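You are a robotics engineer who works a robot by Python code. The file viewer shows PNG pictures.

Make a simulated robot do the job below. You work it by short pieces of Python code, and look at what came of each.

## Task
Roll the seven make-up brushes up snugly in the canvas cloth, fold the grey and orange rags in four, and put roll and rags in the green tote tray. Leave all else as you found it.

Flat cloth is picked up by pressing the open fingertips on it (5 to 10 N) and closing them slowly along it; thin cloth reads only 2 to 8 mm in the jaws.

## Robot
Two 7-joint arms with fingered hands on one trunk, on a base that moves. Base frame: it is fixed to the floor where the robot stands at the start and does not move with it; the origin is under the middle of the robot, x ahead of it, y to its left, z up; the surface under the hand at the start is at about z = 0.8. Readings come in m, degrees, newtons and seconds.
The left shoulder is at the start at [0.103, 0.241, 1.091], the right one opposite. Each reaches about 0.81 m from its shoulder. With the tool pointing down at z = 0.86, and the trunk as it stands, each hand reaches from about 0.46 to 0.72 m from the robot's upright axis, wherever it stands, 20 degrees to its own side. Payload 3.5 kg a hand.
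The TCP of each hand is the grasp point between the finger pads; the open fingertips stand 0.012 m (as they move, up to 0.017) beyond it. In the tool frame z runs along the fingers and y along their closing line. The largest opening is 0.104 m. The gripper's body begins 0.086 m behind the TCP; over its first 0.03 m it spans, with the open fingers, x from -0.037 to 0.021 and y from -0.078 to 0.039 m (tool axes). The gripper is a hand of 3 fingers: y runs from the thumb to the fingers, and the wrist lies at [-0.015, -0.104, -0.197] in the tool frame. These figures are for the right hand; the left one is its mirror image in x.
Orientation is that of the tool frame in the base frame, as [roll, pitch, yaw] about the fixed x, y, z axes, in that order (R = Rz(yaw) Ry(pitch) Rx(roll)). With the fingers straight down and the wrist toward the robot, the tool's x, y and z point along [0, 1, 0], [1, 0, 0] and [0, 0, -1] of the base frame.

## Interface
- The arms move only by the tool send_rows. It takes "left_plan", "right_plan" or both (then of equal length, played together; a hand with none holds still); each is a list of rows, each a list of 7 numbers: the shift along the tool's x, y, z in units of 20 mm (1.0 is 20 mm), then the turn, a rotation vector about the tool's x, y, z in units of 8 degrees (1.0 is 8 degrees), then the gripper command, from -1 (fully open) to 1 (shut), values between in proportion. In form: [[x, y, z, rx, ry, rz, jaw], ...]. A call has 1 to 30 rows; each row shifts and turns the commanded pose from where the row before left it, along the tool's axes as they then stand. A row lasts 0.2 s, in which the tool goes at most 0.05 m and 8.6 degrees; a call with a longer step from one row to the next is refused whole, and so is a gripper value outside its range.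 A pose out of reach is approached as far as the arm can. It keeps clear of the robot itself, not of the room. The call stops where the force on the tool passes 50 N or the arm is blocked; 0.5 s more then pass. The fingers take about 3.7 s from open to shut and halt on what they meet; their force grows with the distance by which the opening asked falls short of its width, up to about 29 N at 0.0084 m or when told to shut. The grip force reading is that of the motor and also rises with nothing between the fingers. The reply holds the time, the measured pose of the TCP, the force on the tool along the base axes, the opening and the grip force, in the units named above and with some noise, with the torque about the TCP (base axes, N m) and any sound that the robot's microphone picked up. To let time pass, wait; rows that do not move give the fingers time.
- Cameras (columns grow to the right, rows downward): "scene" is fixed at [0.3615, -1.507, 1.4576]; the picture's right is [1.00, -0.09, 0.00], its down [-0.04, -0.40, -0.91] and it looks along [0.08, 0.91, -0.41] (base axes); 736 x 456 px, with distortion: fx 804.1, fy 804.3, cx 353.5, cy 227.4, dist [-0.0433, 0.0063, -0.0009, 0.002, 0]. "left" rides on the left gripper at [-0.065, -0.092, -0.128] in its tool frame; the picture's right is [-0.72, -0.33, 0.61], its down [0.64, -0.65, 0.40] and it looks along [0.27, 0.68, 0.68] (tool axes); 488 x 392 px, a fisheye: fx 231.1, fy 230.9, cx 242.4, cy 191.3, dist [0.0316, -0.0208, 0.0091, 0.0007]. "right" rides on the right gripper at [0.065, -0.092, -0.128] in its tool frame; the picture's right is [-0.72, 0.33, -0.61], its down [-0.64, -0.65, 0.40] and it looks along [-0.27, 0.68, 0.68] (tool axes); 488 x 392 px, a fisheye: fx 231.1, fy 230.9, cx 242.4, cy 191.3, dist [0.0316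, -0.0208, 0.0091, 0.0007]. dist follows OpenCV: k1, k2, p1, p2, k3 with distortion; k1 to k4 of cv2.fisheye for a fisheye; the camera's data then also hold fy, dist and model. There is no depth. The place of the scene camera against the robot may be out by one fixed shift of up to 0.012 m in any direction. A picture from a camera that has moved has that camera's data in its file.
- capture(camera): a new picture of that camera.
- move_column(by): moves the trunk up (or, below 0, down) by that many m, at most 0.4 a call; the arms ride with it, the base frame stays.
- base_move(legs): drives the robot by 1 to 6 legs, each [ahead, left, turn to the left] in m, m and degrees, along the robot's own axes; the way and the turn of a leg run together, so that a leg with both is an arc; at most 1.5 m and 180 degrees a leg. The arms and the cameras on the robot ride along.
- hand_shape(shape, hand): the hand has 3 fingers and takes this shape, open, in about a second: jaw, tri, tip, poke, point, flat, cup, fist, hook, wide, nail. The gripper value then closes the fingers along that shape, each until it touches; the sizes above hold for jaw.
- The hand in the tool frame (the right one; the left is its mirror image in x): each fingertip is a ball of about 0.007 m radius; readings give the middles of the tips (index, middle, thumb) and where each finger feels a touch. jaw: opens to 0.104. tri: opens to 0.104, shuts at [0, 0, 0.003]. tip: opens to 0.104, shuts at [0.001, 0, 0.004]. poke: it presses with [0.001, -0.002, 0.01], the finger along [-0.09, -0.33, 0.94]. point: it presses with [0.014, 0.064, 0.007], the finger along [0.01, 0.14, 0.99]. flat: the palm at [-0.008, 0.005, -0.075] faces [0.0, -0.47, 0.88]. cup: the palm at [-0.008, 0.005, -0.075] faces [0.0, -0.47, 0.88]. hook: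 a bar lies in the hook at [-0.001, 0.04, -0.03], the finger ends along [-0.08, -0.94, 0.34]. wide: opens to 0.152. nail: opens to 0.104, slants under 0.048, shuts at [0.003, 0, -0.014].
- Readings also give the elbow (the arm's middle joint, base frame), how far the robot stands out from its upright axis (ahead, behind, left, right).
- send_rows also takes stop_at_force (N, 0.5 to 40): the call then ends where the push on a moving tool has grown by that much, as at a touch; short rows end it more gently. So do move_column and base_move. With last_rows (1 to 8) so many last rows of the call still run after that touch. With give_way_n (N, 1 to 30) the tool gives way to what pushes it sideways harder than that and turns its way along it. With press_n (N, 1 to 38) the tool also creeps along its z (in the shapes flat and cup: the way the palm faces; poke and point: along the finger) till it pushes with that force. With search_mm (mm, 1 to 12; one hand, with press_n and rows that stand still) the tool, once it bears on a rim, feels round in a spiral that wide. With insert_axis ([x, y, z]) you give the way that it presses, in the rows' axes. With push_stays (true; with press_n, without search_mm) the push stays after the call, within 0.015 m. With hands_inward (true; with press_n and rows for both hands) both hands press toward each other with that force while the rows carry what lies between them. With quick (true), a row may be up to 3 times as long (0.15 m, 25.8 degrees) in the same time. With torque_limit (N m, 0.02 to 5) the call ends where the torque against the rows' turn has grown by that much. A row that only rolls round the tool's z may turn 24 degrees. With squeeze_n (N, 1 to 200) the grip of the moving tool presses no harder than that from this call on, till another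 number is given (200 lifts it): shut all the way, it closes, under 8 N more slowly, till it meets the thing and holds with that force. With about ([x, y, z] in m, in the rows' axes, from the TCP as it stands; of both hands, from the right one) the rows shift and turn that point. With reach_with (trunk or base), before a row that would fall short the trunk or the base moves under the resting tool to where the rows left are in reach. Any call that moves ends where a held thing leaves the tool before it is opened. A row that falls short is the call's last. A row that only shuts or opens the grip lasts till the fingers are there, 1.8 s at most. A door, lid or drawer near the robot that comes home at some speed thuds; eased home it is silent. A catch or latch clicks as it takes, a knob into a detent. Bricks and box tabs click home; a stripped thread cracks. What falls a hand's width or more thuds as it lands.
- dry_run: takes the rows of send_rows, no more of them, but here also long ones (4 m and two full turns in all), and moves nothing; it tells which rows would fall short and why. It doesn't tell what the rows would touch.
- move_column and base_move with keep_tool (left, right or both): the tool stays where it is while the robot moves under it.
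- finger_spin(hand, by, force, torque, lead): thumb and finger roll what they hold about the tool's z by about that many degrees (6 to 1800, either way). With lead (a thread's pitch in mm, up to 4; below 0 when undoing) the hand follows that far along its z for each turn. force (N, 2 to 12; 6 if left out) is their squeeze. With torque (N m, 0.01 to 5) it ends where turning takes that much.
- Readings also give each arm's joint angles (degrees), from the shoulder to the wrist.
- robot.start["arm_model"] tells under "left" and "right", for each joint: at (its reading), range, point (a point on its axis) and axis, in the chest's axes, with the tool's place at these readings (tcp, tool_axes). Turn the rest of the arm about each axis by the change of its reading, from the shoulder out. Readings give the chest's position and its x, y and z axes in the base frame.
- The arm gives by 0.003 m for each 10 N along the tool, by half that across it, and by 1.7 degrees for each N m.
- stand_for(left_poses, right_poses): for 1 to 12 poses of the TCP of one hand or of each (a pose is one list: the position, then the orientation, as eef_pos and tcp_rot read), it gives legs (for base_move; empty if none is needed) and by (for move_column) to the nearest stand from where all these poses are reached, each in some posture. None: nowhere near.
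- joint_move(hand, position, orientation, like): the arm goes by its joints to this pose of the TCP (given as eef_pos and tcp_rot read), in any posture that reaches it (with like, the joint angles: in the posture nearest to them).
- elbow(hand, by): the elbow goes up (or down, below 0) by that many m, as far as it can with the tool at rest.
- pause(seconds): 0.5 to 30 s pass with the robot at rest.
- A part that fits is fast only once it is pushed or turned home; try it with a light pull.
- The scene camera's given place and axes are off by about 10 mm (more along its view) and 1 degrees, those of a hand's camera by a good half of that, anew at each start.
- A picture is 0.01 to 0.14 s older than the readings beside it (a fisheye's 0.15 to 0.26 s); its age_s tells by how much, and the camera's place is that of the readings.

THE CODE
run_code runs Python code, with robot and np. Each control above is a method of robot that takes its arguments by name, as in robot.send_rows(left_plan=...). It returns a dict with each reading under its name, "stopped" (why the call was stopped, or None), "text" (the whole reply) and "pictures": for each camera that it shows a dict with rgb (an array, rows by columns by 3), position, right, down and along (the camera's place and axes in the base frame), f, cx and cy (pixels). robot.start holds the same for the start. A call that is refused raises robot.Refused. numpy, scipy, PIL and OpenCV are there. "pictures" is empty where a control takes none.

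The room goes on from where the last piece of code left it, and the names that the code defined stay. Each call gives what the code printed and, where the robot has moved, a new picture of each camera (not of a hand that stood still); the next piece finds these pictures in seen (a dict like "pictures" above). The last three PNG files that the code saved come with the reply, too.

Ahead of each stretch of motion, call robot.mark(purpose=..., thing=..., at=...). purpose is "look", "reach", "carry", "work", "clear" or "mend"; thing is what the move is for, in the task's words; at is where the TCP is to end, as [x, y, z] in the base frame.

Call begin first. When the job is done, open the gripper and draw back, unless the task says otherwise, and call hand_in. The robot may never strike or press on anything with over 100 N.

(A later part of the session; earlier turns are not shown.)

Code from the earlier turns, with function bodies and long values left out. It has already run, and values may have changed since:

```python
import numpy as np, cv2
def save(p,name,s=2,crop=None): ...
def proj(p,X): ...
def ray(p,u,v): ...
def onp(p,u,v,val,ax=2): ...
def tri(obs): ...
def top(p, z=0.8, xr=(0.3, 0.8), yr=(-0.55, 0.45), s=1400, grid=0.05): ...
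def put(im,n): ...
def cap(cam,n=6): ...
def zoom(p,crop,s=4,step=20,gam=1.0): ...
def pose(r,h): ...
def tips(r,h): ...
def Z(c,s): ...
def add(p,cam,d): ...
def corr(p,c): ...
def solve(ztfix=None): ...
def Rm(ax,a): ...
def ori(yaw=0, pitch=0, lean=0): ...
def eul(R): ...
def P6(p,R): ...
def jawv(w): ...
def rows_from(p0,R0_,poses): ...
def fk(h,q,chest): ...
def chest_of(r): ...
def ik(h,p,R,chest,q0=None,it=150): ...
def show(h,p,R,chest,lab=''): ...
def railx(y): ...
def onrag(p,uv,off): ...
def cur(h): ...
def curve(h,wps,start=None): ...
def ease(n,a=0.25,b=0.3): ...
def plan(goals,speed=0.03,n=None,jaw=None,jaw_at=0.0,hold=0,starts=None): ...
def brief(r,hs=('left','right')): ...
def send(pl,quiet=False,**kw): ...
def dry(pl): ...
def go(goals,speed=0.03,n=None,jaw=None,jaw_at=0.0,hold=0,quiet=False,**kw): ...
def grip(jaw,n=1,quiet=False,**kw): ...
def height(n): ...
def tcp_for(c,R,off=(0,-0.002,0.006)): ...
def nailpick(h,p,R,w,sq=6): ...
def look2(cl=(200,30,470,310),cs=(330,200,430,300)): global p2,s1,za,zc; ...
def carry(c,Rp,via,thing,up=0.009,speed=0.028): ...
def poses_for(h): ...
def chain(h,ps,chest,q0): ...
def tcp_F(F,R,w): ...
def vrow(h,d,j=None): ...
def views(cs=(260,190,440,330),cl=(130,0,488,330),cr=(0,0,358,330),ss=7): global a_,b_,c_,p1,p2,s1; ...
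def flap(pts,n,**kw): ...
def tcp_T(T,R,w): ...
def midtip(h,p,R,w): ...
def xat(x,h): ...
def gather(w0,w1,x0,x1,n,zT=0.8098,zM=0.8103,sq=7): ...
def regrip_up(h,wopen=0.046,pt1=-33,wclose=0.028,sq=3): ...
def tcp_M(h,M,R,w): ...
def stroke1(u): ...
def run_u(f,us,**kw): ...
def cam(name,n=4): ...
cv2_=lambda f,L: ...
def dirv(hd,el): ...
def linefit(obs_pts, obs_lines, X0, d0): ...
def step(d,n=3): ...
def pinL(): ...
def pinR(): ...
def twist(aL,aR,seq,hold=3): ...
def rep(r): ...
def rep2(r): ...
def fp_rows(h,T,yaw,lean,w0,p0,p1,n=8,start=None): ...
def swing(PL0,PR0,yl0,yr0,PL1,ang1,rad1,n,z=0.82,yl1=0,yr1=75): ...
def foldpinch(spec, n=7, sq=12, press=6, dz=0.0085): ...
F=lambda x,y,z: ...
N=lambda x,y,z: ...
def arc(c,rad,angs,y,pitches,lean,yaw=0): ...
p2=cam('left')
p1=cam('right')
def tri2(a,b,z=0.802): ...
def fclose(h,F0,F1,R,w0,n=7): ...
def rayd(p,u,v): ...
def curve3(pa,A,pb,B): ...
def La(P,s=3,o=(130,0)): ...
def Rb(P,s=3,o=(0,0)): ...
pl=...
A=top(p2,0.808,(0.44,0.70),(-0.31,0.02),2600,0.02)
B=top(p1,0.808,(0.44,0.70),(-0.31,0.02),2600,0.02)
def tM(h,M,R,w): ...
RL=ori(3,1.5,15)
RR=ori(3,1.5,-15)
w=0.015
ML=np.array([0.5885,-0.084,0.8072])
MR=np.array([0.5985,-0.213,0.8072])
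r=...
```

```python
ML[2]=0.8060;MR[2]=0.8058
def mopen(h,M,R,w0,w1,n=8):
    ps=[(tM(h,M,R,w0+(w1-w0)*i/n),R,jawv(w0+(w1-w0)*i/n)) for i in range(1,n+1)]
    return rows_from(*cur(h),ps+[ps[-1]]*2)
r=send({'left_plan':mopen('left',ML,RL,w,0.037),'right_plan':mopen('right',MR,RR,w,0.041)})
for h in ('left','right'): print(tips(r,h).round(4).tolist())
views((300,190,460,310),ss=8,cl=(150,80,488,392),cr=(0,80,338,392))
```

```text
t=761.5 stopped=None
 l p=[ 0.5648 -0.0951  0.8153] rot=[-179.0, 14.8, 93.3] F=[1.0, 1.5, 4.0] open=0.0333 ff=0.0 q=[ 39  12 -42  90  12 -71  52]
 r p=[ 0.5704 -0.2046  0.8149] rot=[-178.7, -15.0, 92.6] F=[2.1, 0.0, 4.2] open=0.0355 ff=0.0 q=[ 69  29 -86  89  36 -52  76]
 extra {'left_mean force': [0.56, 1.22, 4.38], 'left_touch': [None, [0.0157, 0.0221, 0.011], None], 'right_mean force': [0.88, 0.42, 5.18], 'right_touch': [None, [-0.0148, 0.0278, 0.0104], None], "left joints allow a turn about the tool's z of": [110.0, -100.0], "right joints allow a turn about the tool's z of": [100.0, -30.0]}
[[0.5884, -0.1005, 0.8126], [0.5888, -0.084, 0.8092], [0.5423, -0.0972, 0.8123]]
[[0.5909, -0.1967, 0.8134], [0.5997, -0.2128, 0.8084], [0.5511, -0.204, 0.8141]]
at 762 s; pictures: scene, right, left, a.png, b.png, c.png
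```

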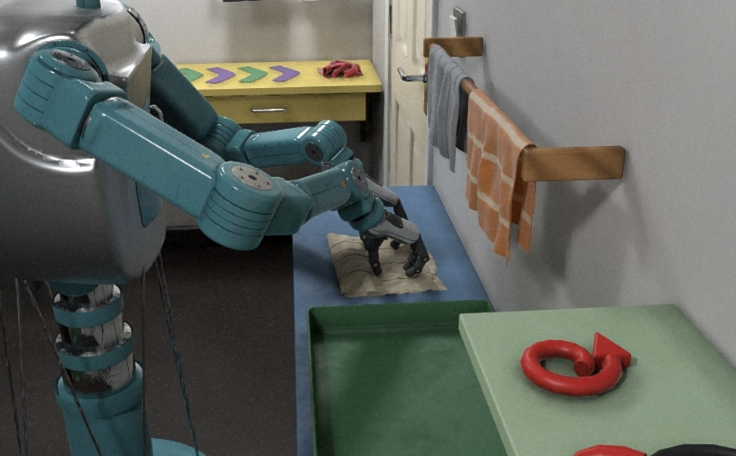

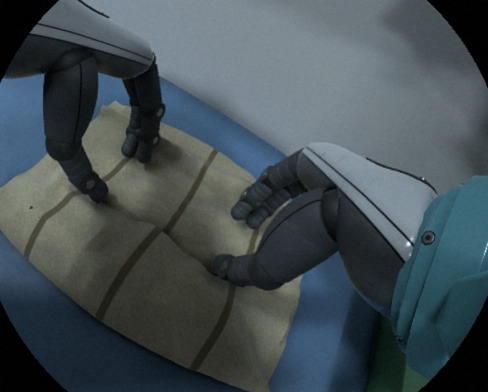

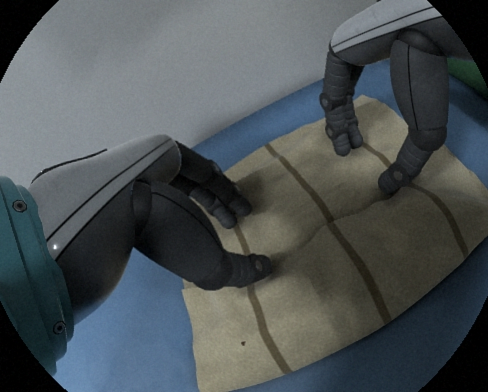

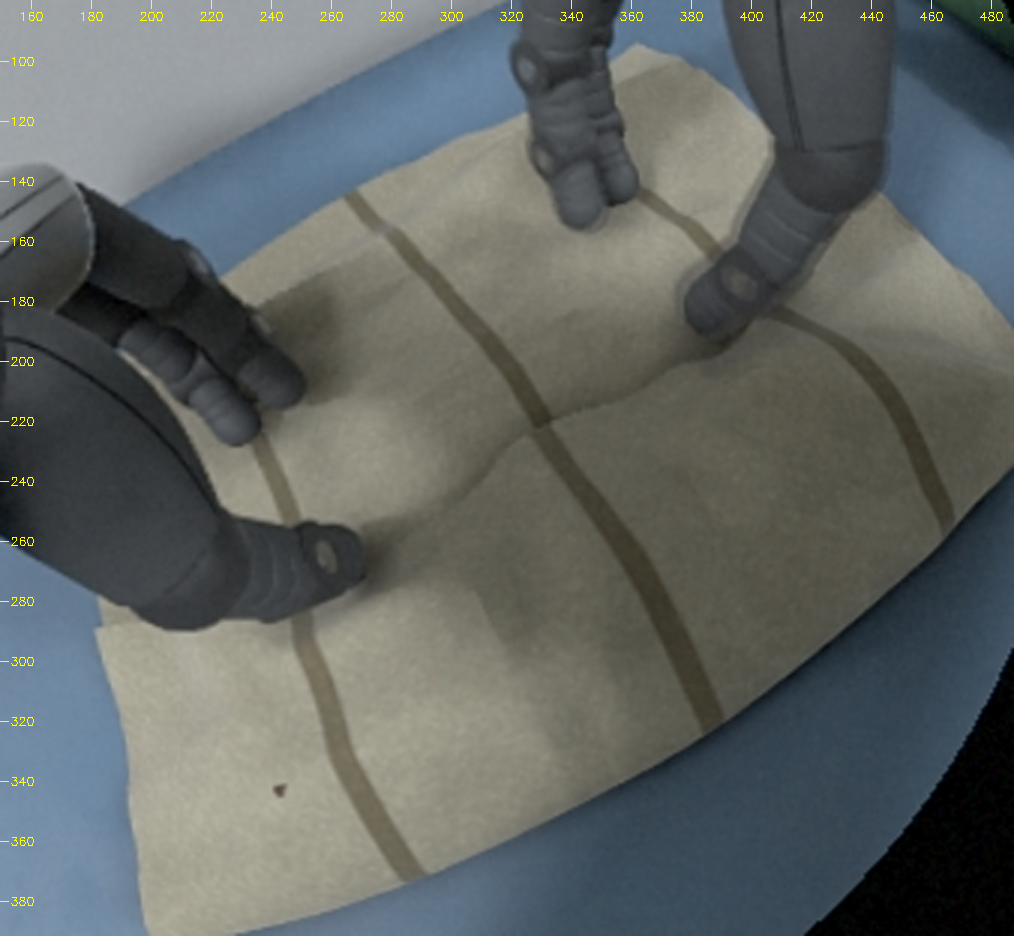

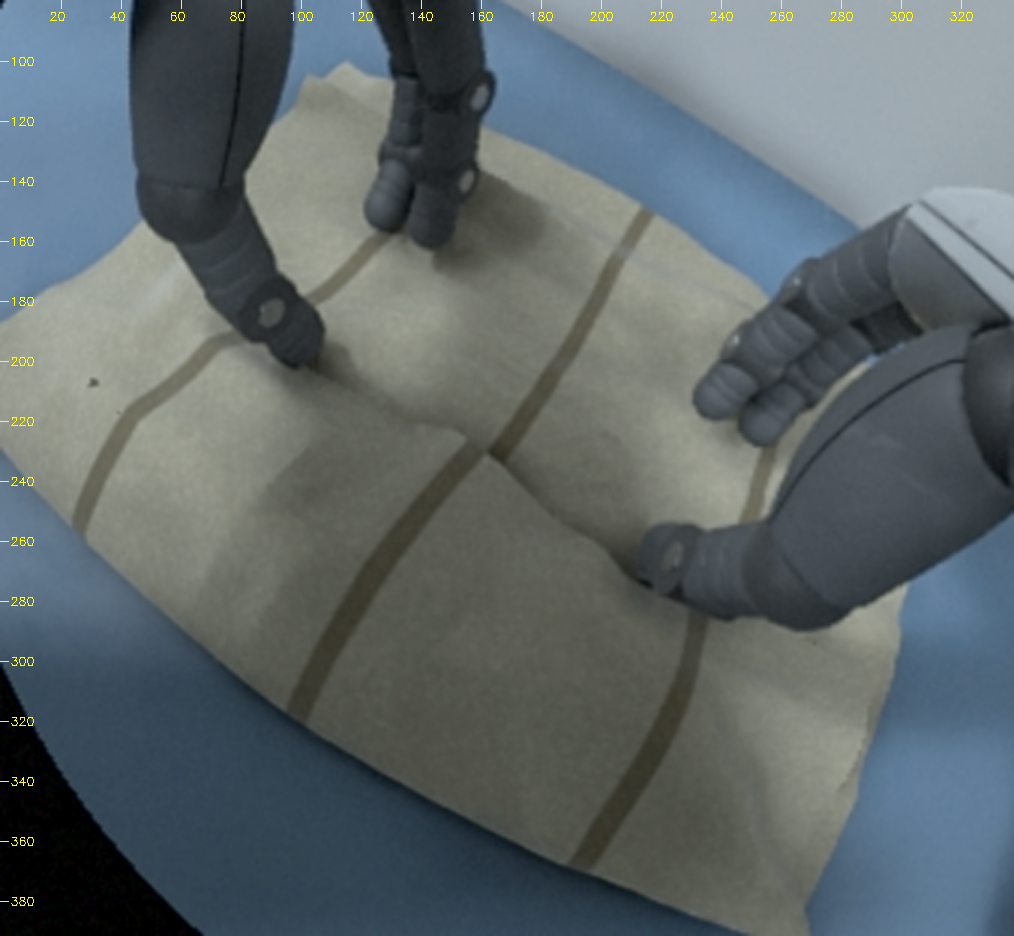

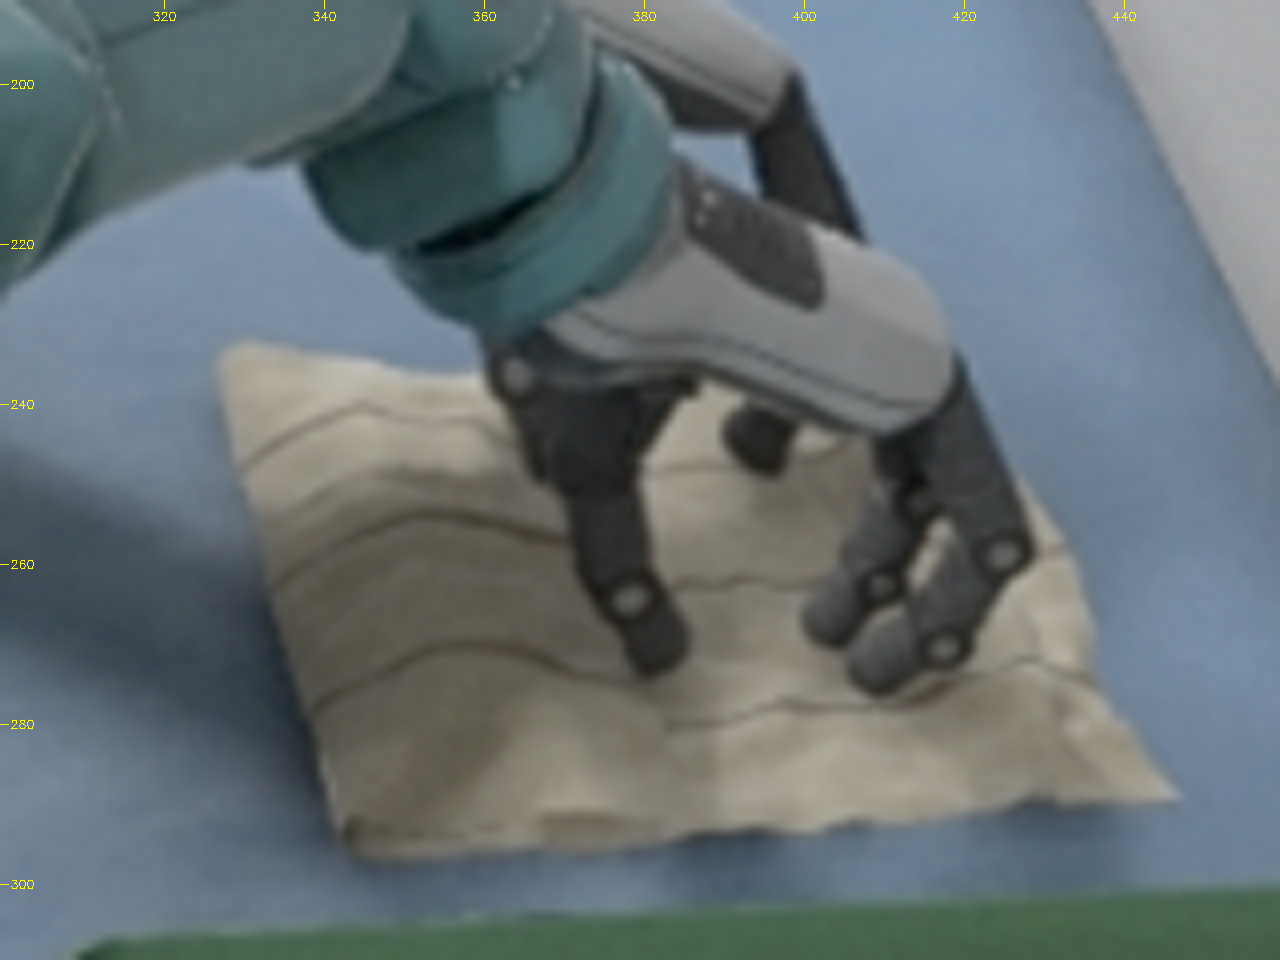

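```python
oL=(150,80);oR=(0,80)
print(curve3(p2,La([(540,432),(580,485),(620,545),(660,610),(690,670),(712,725)],3,oL),p1,Rb([(478,450),(440,487),(395,545),(355,610),(320,670),(298,718)],3,oR)).round(4))
print(curve3(p2,La([(780,313),(830,338),(870,378),(905,435),(930,490),(945,527)],3,oL),p1,Rb([(697,620),(688,665),(670,715),(640,770),(610,820),(583,868)],3,oR)).round(4))
print(curve3(p2,La([(303,625),(315,680),(335,725),(350,775),(385,830),(415,880)],3,oL),p1,Rb([(240,337),(215,350),(175,382),(135,418),(105,470),(80,535)],3,oR)).round(4))
print('tip',tri([(p2,*La([(279,790)],3,oL)[0]),(p1,*Rb([(94,382)],3,oR)[0])]))
```

```text
[[ 0.5458 -0.1524  0.8075  0.0002]
 [ 0.5261 -0.1521  0.8173  0.0001]
 [ 0.51   -0.1523  0.8199  0.    ]
 [ 0.4951 -0.1529  0.818   0.0002]
 [ 0.482  -0.1531  0.8134  0.    ]
 [ 0.4699 -0.1533  0.8048  0.0001]]
[[ 0.5382 -0.2197  0.8085  0.001 ]
 [ 0.5231 -0.2202  0.8168  0.    ]
 [ 0.5101 -0.2217  0.8162  0.    ]
 [ 0.4955 -0.222   0.8121  0.0001]
 [ 0.4827 -0.2226  0.8056  0.    ]
 [ 0.4739 -0.2237  0.7999  0.0001]]
[[ 0.5287 -0.0848  0.8102  0.0001]
 [ 0.5144 -0.0846  0.8148  0.0002]
 [ 0.5026 -0.0873  0.8208  0.0001]
 [ 0.4921 -0.0865  0.8199  0.0001]
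 [ 0.4793 -0.0885  0.8176  0.0001]
 [ 0.4673 -0.088   0.8085  0.    ]]
tip (array([ 0.4932, -0.0722,  0.8218]), [array([0.1, 1.1]), array([ 0.7, -0.5])])
at 762 s; pictures: none, as the robot has not moved
```

```python
robot.mark(purpose='reach',thing='far edge of the canvas cloth',at=[0.635,-0.06,0.835])
wl=wr=0.015
RL2=ori(0,1,7);RR2=ori(0,1,-7)
pL=tcp_T([0.620,-0.058,0.836],RL2,wl);pR=tcp_T([0.628,-0.238,0.836],RR2,wr)
pl=plan({'left':[(cur('left')[0]+[0.004,0,0.02],RL),([0.60,-0.075,0.852],ori(1,1,11)),(pL,RL2)],'right':[(cur('right')[0]+[0.004,0,0.02],RR),([0.607,-0.222,0.852],ori(1,1,-11)),(pR,RR2)]},n=10,jaw={'left':jawv(wl),'right':jawv(wr)},jaw_at=0.35,hold=1)
r=send(pl)
views((300,190,460,310),ss=8)
A=top(p2,0.803,(0.50,0.70),(-0.31,0.02),2600,0.02);B=top(p1,0.803,(0.50,0.70),(-0.31,0.02),2600,0.02)
put(np.hstack([A,B]),'b.png')
```

```text
t=764.4 stopped=None
 l p=[ 0.6334 -0.0571  0.8353] rot=[-178.2, 7.2, 90.2] F=[-0.2, 0.5, 0.2] open=0.0141 ff=0.1 q=[ 52   9 -42  72  18 -70  40]
 r p=[ 0.6428 -0.2387  0.8356] rot=[-178.3, -7.1, 90.0] F=[1.0, 0.6, 0.6] open=0.0155 ff=0.1 q=[ 76  22 -87  70  45 -53  63]
 extra {"left joints allow a turn about the tool's z of": [70.0, -60.0], "right joints allow a turn about the tool's z of": [60.0, -30.0]}
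at 764 s; pictures: scene, right, left, a.png, c.png, b.png
```

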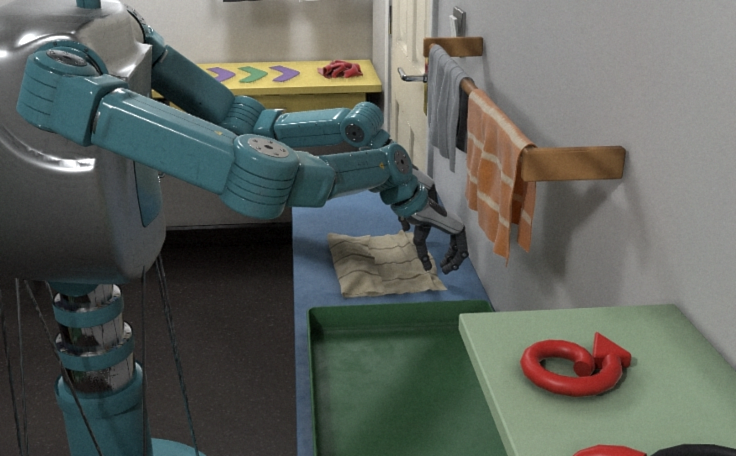

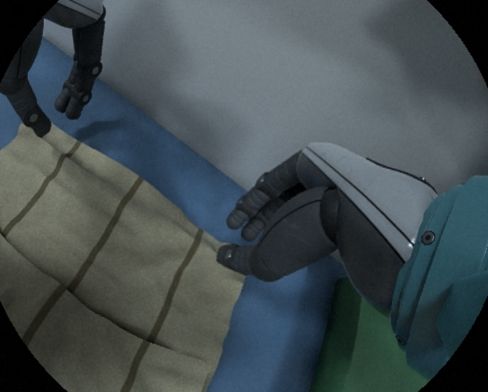

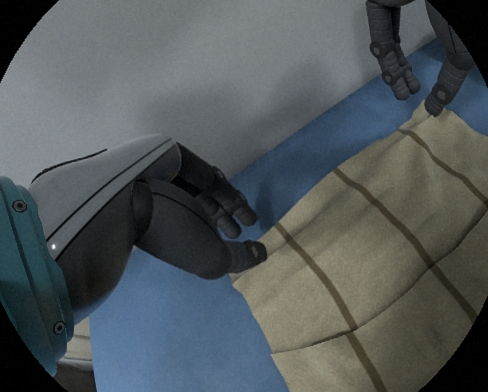

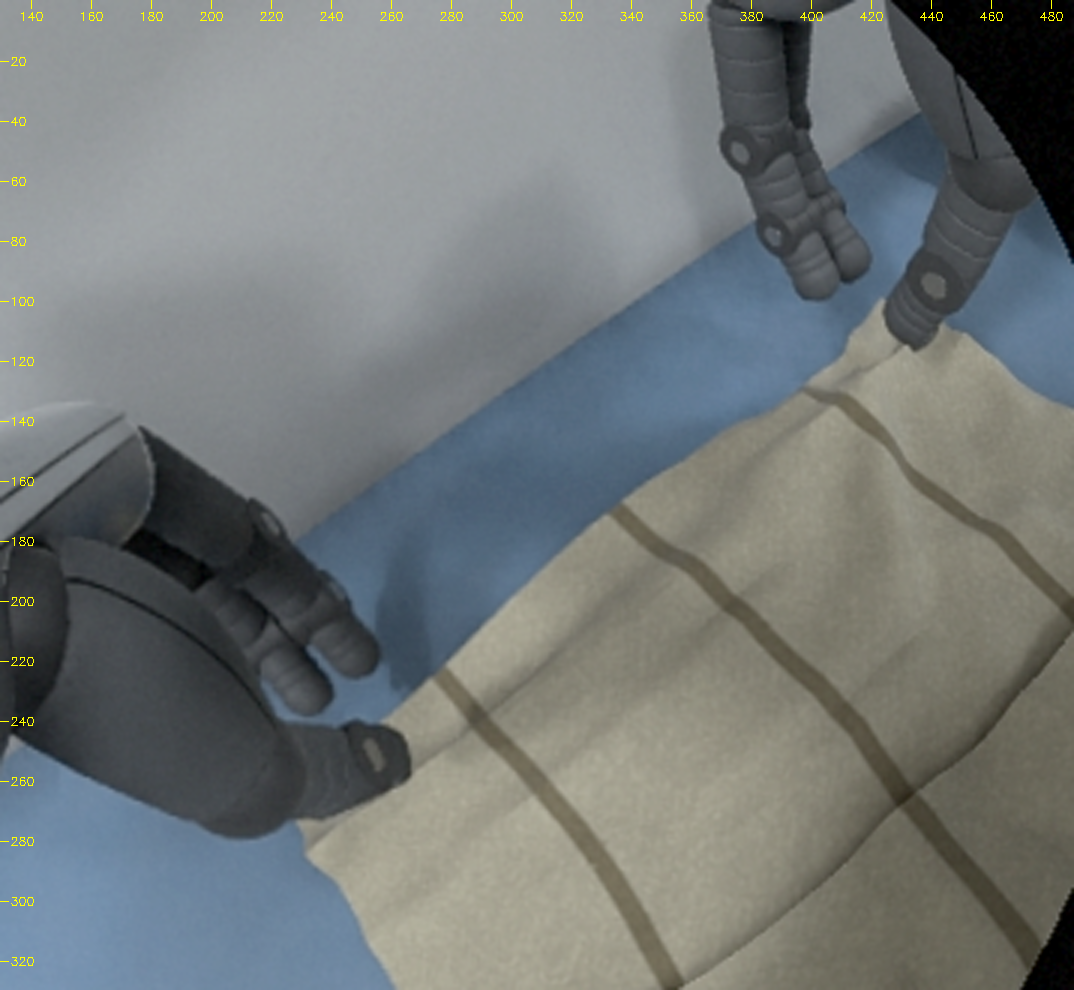

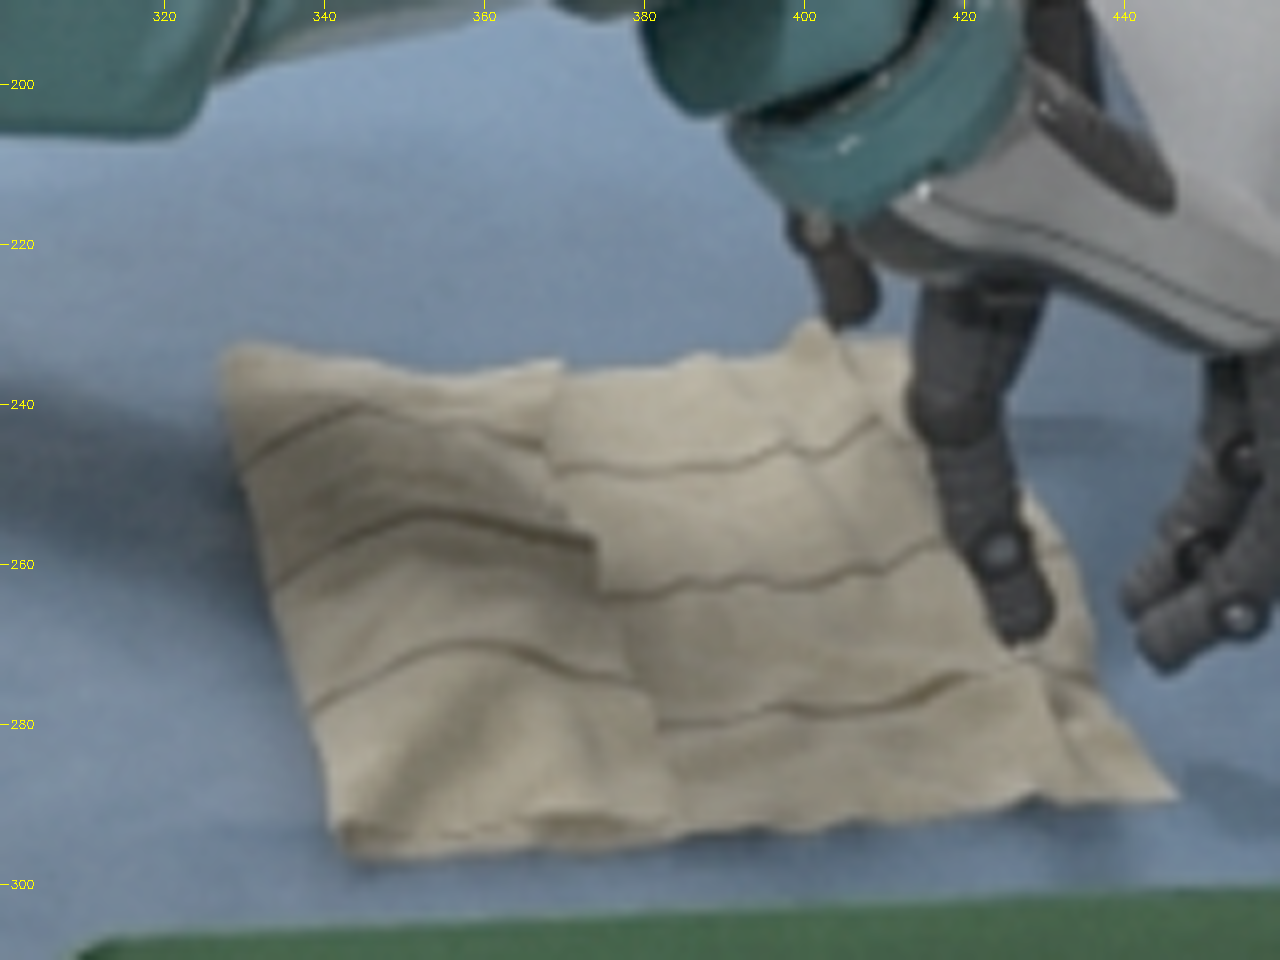

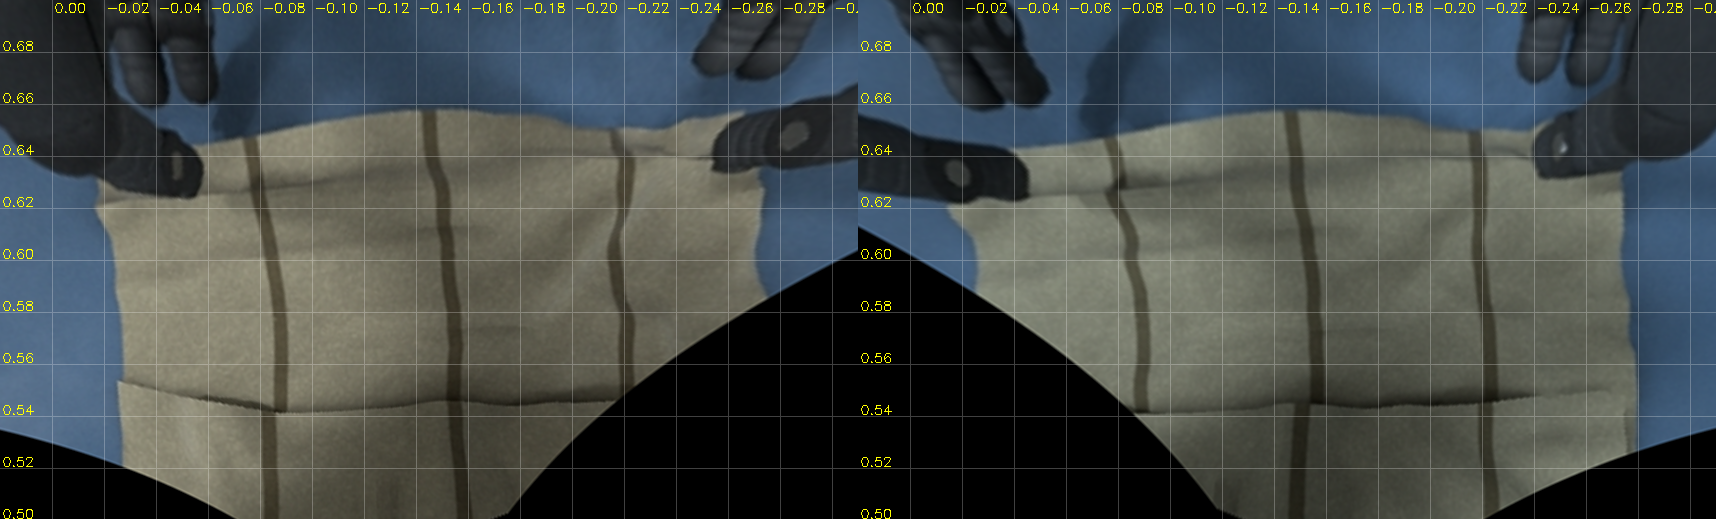

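```python
wl=wr=0.016
r=go({'left':[(tcp_T([0.6245,-0.058,0.823],RL2,wl),RL2)],'right':[(tcp_T([0.632,-0.238,0.823],RR2,wr),RR2)]},n=3,quiet=True)
r=foldpinch({'left':(0,7,wl),'right':(0,-7,wr)},n=5,sq=13,press=6)
for h in ('left','right'): print(tips(r,h).round(4).tolist())
if not r['stopped']:
    robot.mark(purpose='work',thing='canvas cloth: wrap the tail over the bundle',at=[0.62,-0.058,0.835])
    r=send({'left_plan':[vrow('left',[-0.001,0.0005,0.005],1.0)]*4,'right_plan':[vrow('right',[-0.001,-0.0005,0.005],1.0)]*4})
for h in ('left','right'): print(tips(r,h).round(4).tolist())
views((320,190,480,310),ss=8)
```

```text
left [[0.6545, -0.0643, 0.809], [0.6525, -0.0472, 0.8075], [0.6253, -0.0586, 0.8095]] [1.1, 2.1, 6.6]
right [[0.6618, -0.2312, 0.8095], [0.6607, -0.2486, 0.8081], [0.6323, -0.2372, 0.8102]] [2.0, -0.8, 5.2]
t=769.5 stopped=None
 l p=[ 0.6318 -0.0588  0.811 ] rot=[-174.2, 7.3, 90.8] F=[1.0, 0.8, 2.7] open=0.0067 ff=13.1 q=[ 53   7 -41  64  20 -68  37]
 r p=[ 0.6394 -0.2364  0.8105] rot=[-174.5, -6.9, 89.6] F=[2.8, -0.8, 6.8] open=0.0070 ff=13.4 q=[ 75  19 -86  63  49 -52  58]
 extra {'left_mean force': [1.32, 0.28, 2.75], 'left_touch': [None, [0.013, 0.0028, 0.007], None], 'right_mean force': [2.69, -0.5, 5.95], 'right_touch': [None, [-0.014, 0.0031, 0.0065], None], "left joints allow a turn about the tool's z of": [60.0, -50.0], "right joints allow a turn about the tool's z of": [50.0, -60.0]}
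[[0.638, -0.065, 0.8078], [0.6388, -0.0471, 0.8084], [0.6298, -0.0585, 0.8114]]
[[0.6465, -0.2303, 0.8081], [0.6453, -0.247, 0.8077], [0.6368, -0.236, 0.8102]]
t=770.6 stopped=stopped in row 4 (right hand): the held thing left the tool; the commanded pose is now the measured one
 l p=[ 0.6275 -0.0572  0.8269] rot=[-174.0, 7.2, 90.9] F=[0.2, -0.1, -0.8] open=0.0000 ff=9.1 q=[ 53   8 -41  69  21 -72  38]
 r p=[ 0.6348 -0.2388  0.8264] rot=[-174.4, -7.0, 89.6] F=[0.9, 0.7, 1.1] open=0.0000 ff=1.6 q=[ 76  21 -85  68  49 -55  59]
 extra {"left joints allow a turn about the tool's z of": [70.0, -60.0], "right joints allow a turn about the tool's z of": [60.0, -60.0], 'stopped in row 4 (right hand)': 'the held thing left the tool; the commanded pose is now the measured one'}
[[0.6337, -0.0644, 0.8219], [0.6318, -0.0468, 0.821], [0.6214, -0.0573, 0.8233]]
[[0.6414, -0.232, 0.8223], [0.64, -0.2494, 0.82], [0.6302, -0.2393, 0.8242]]
at 771 s; pictures: scene, right, left, a.png, b.png, c.png
```

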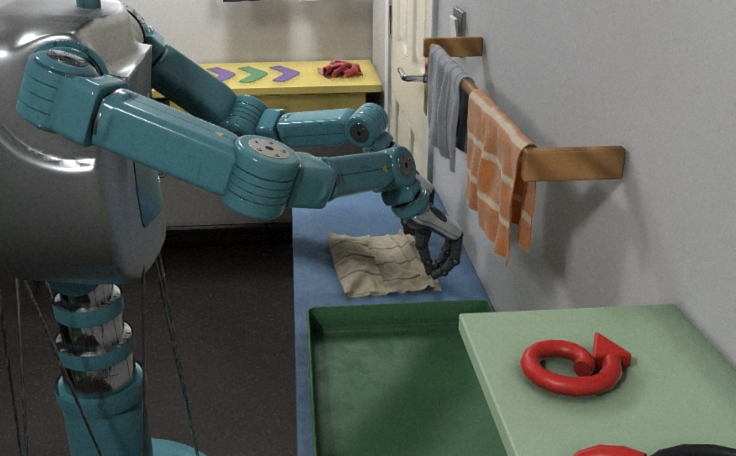

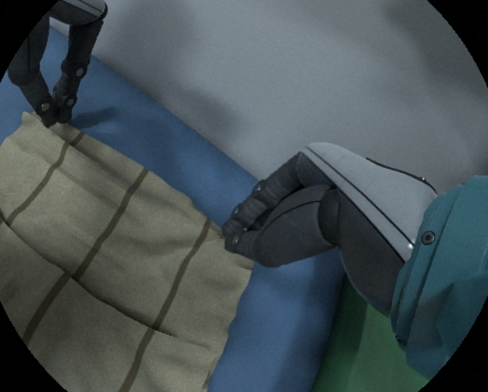

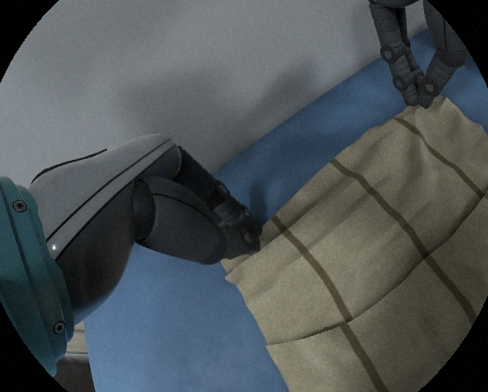

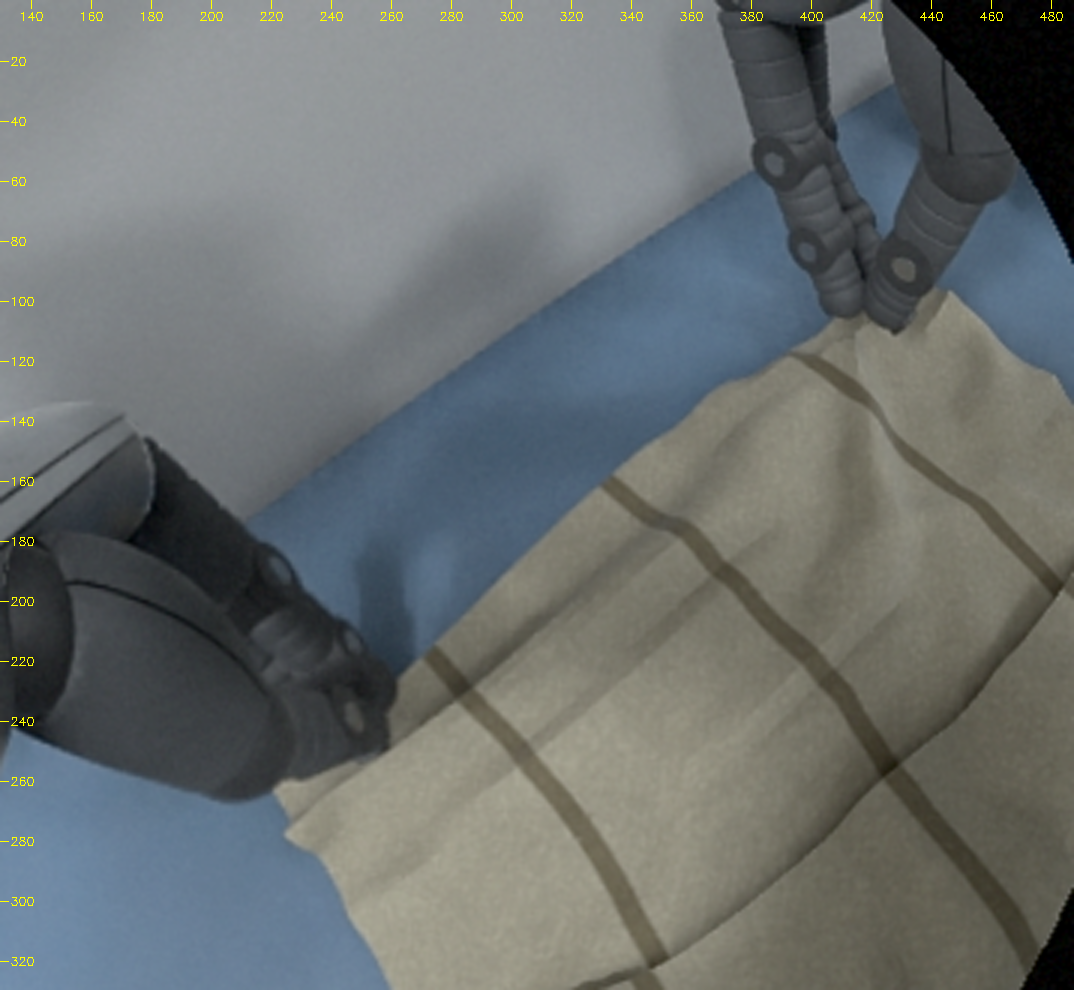

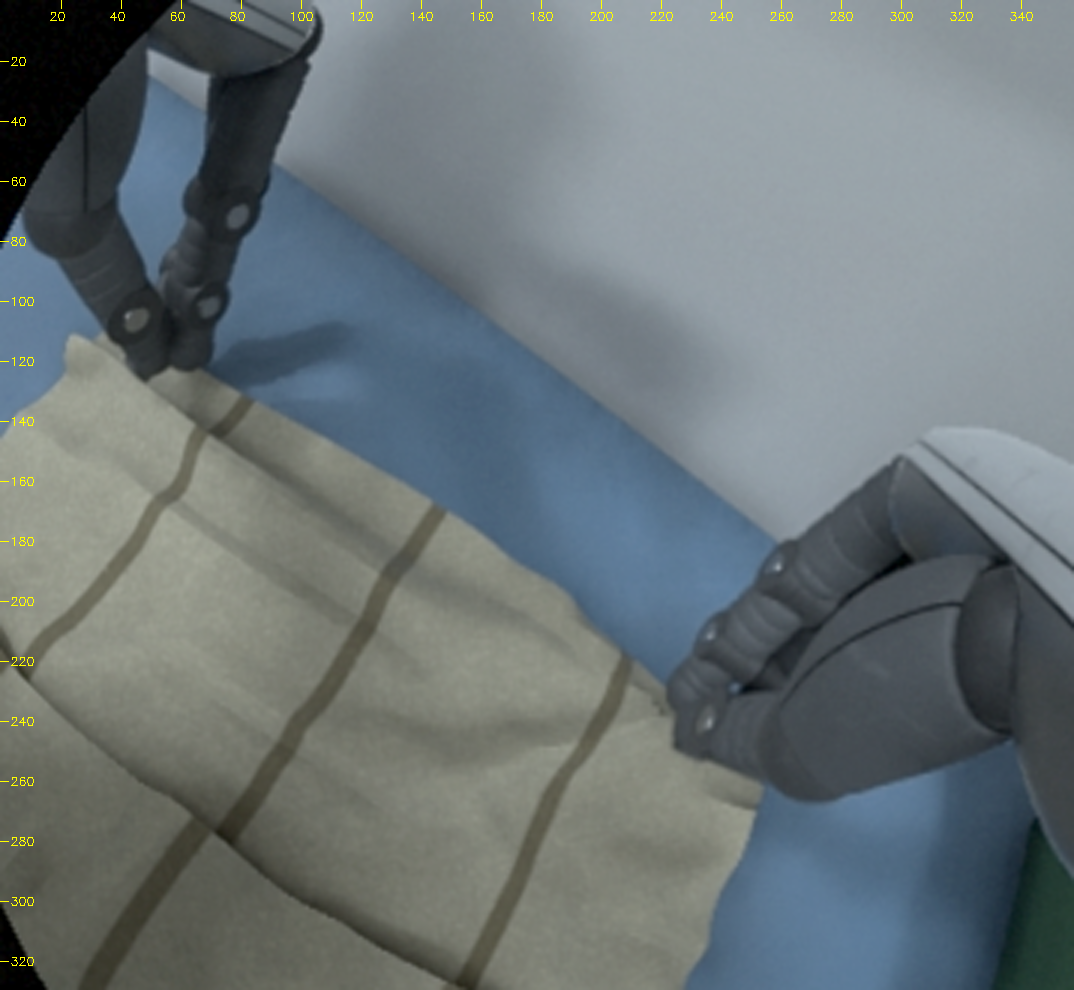

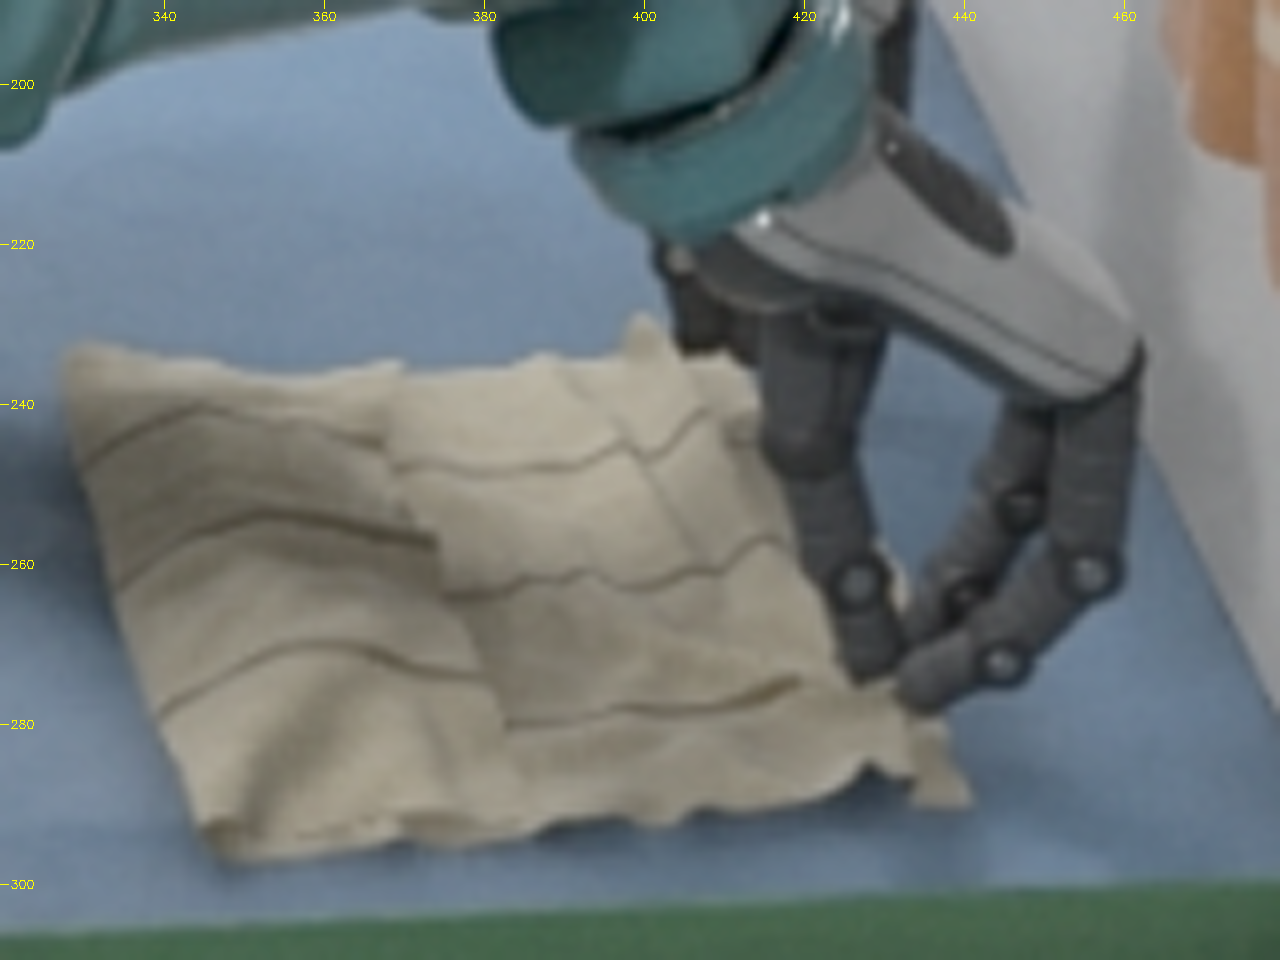

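```python
robot.mark(purpose='mend',thing='far edge of the canvas cloth',at=[0.618,-0.058,0.826])
r=go({'left':[(tcp_T([0.603,-0.058,0.826],RL2,wl),RL2)],'right':[(tcp_T([0.613,-0.238,0.826],RR2,wr),RR2)]},n=4,jaw={'left':jawv(wl),'right':jawv(wr)},hold=1)
views((320,190,480,310),ss=8)
A=top(p2,0.803,(0.52,0.70),(-0.31,0.02),2600,0.02);B=top(p1,0.803,(0.52,0.70),(-0.31,0.02),2600,0.02)
put(np.hstack([A,B]),'c.png')
```

```text
t=772.8 stopped=None
 l p=[ 0.618  -0.0576  0.8286] rot=[-178.9, 7.2, 90.2] F=[0.3, 0.4, -0.2] open=0.0155 ff=0.0 q=[ 49  11 -42  77  16 -71  41]
 r p=[ 0.6279 -0.238   0.8283] rot=[-178.9, -6.9, 90.1] F=[1.0, -0.5, 0.7] open=0.0148 ff=0.1 q=[ 74  24 -86  75  41 -55  67]
 extra {"left joints allow a turn about the tool's z of": [80.0, -70.0], "right joints allow a turn about the tool's z of": [70.0, -30.0]}
at 773 s; pictures: scene, right, left, a.png, b.png, c.png
```

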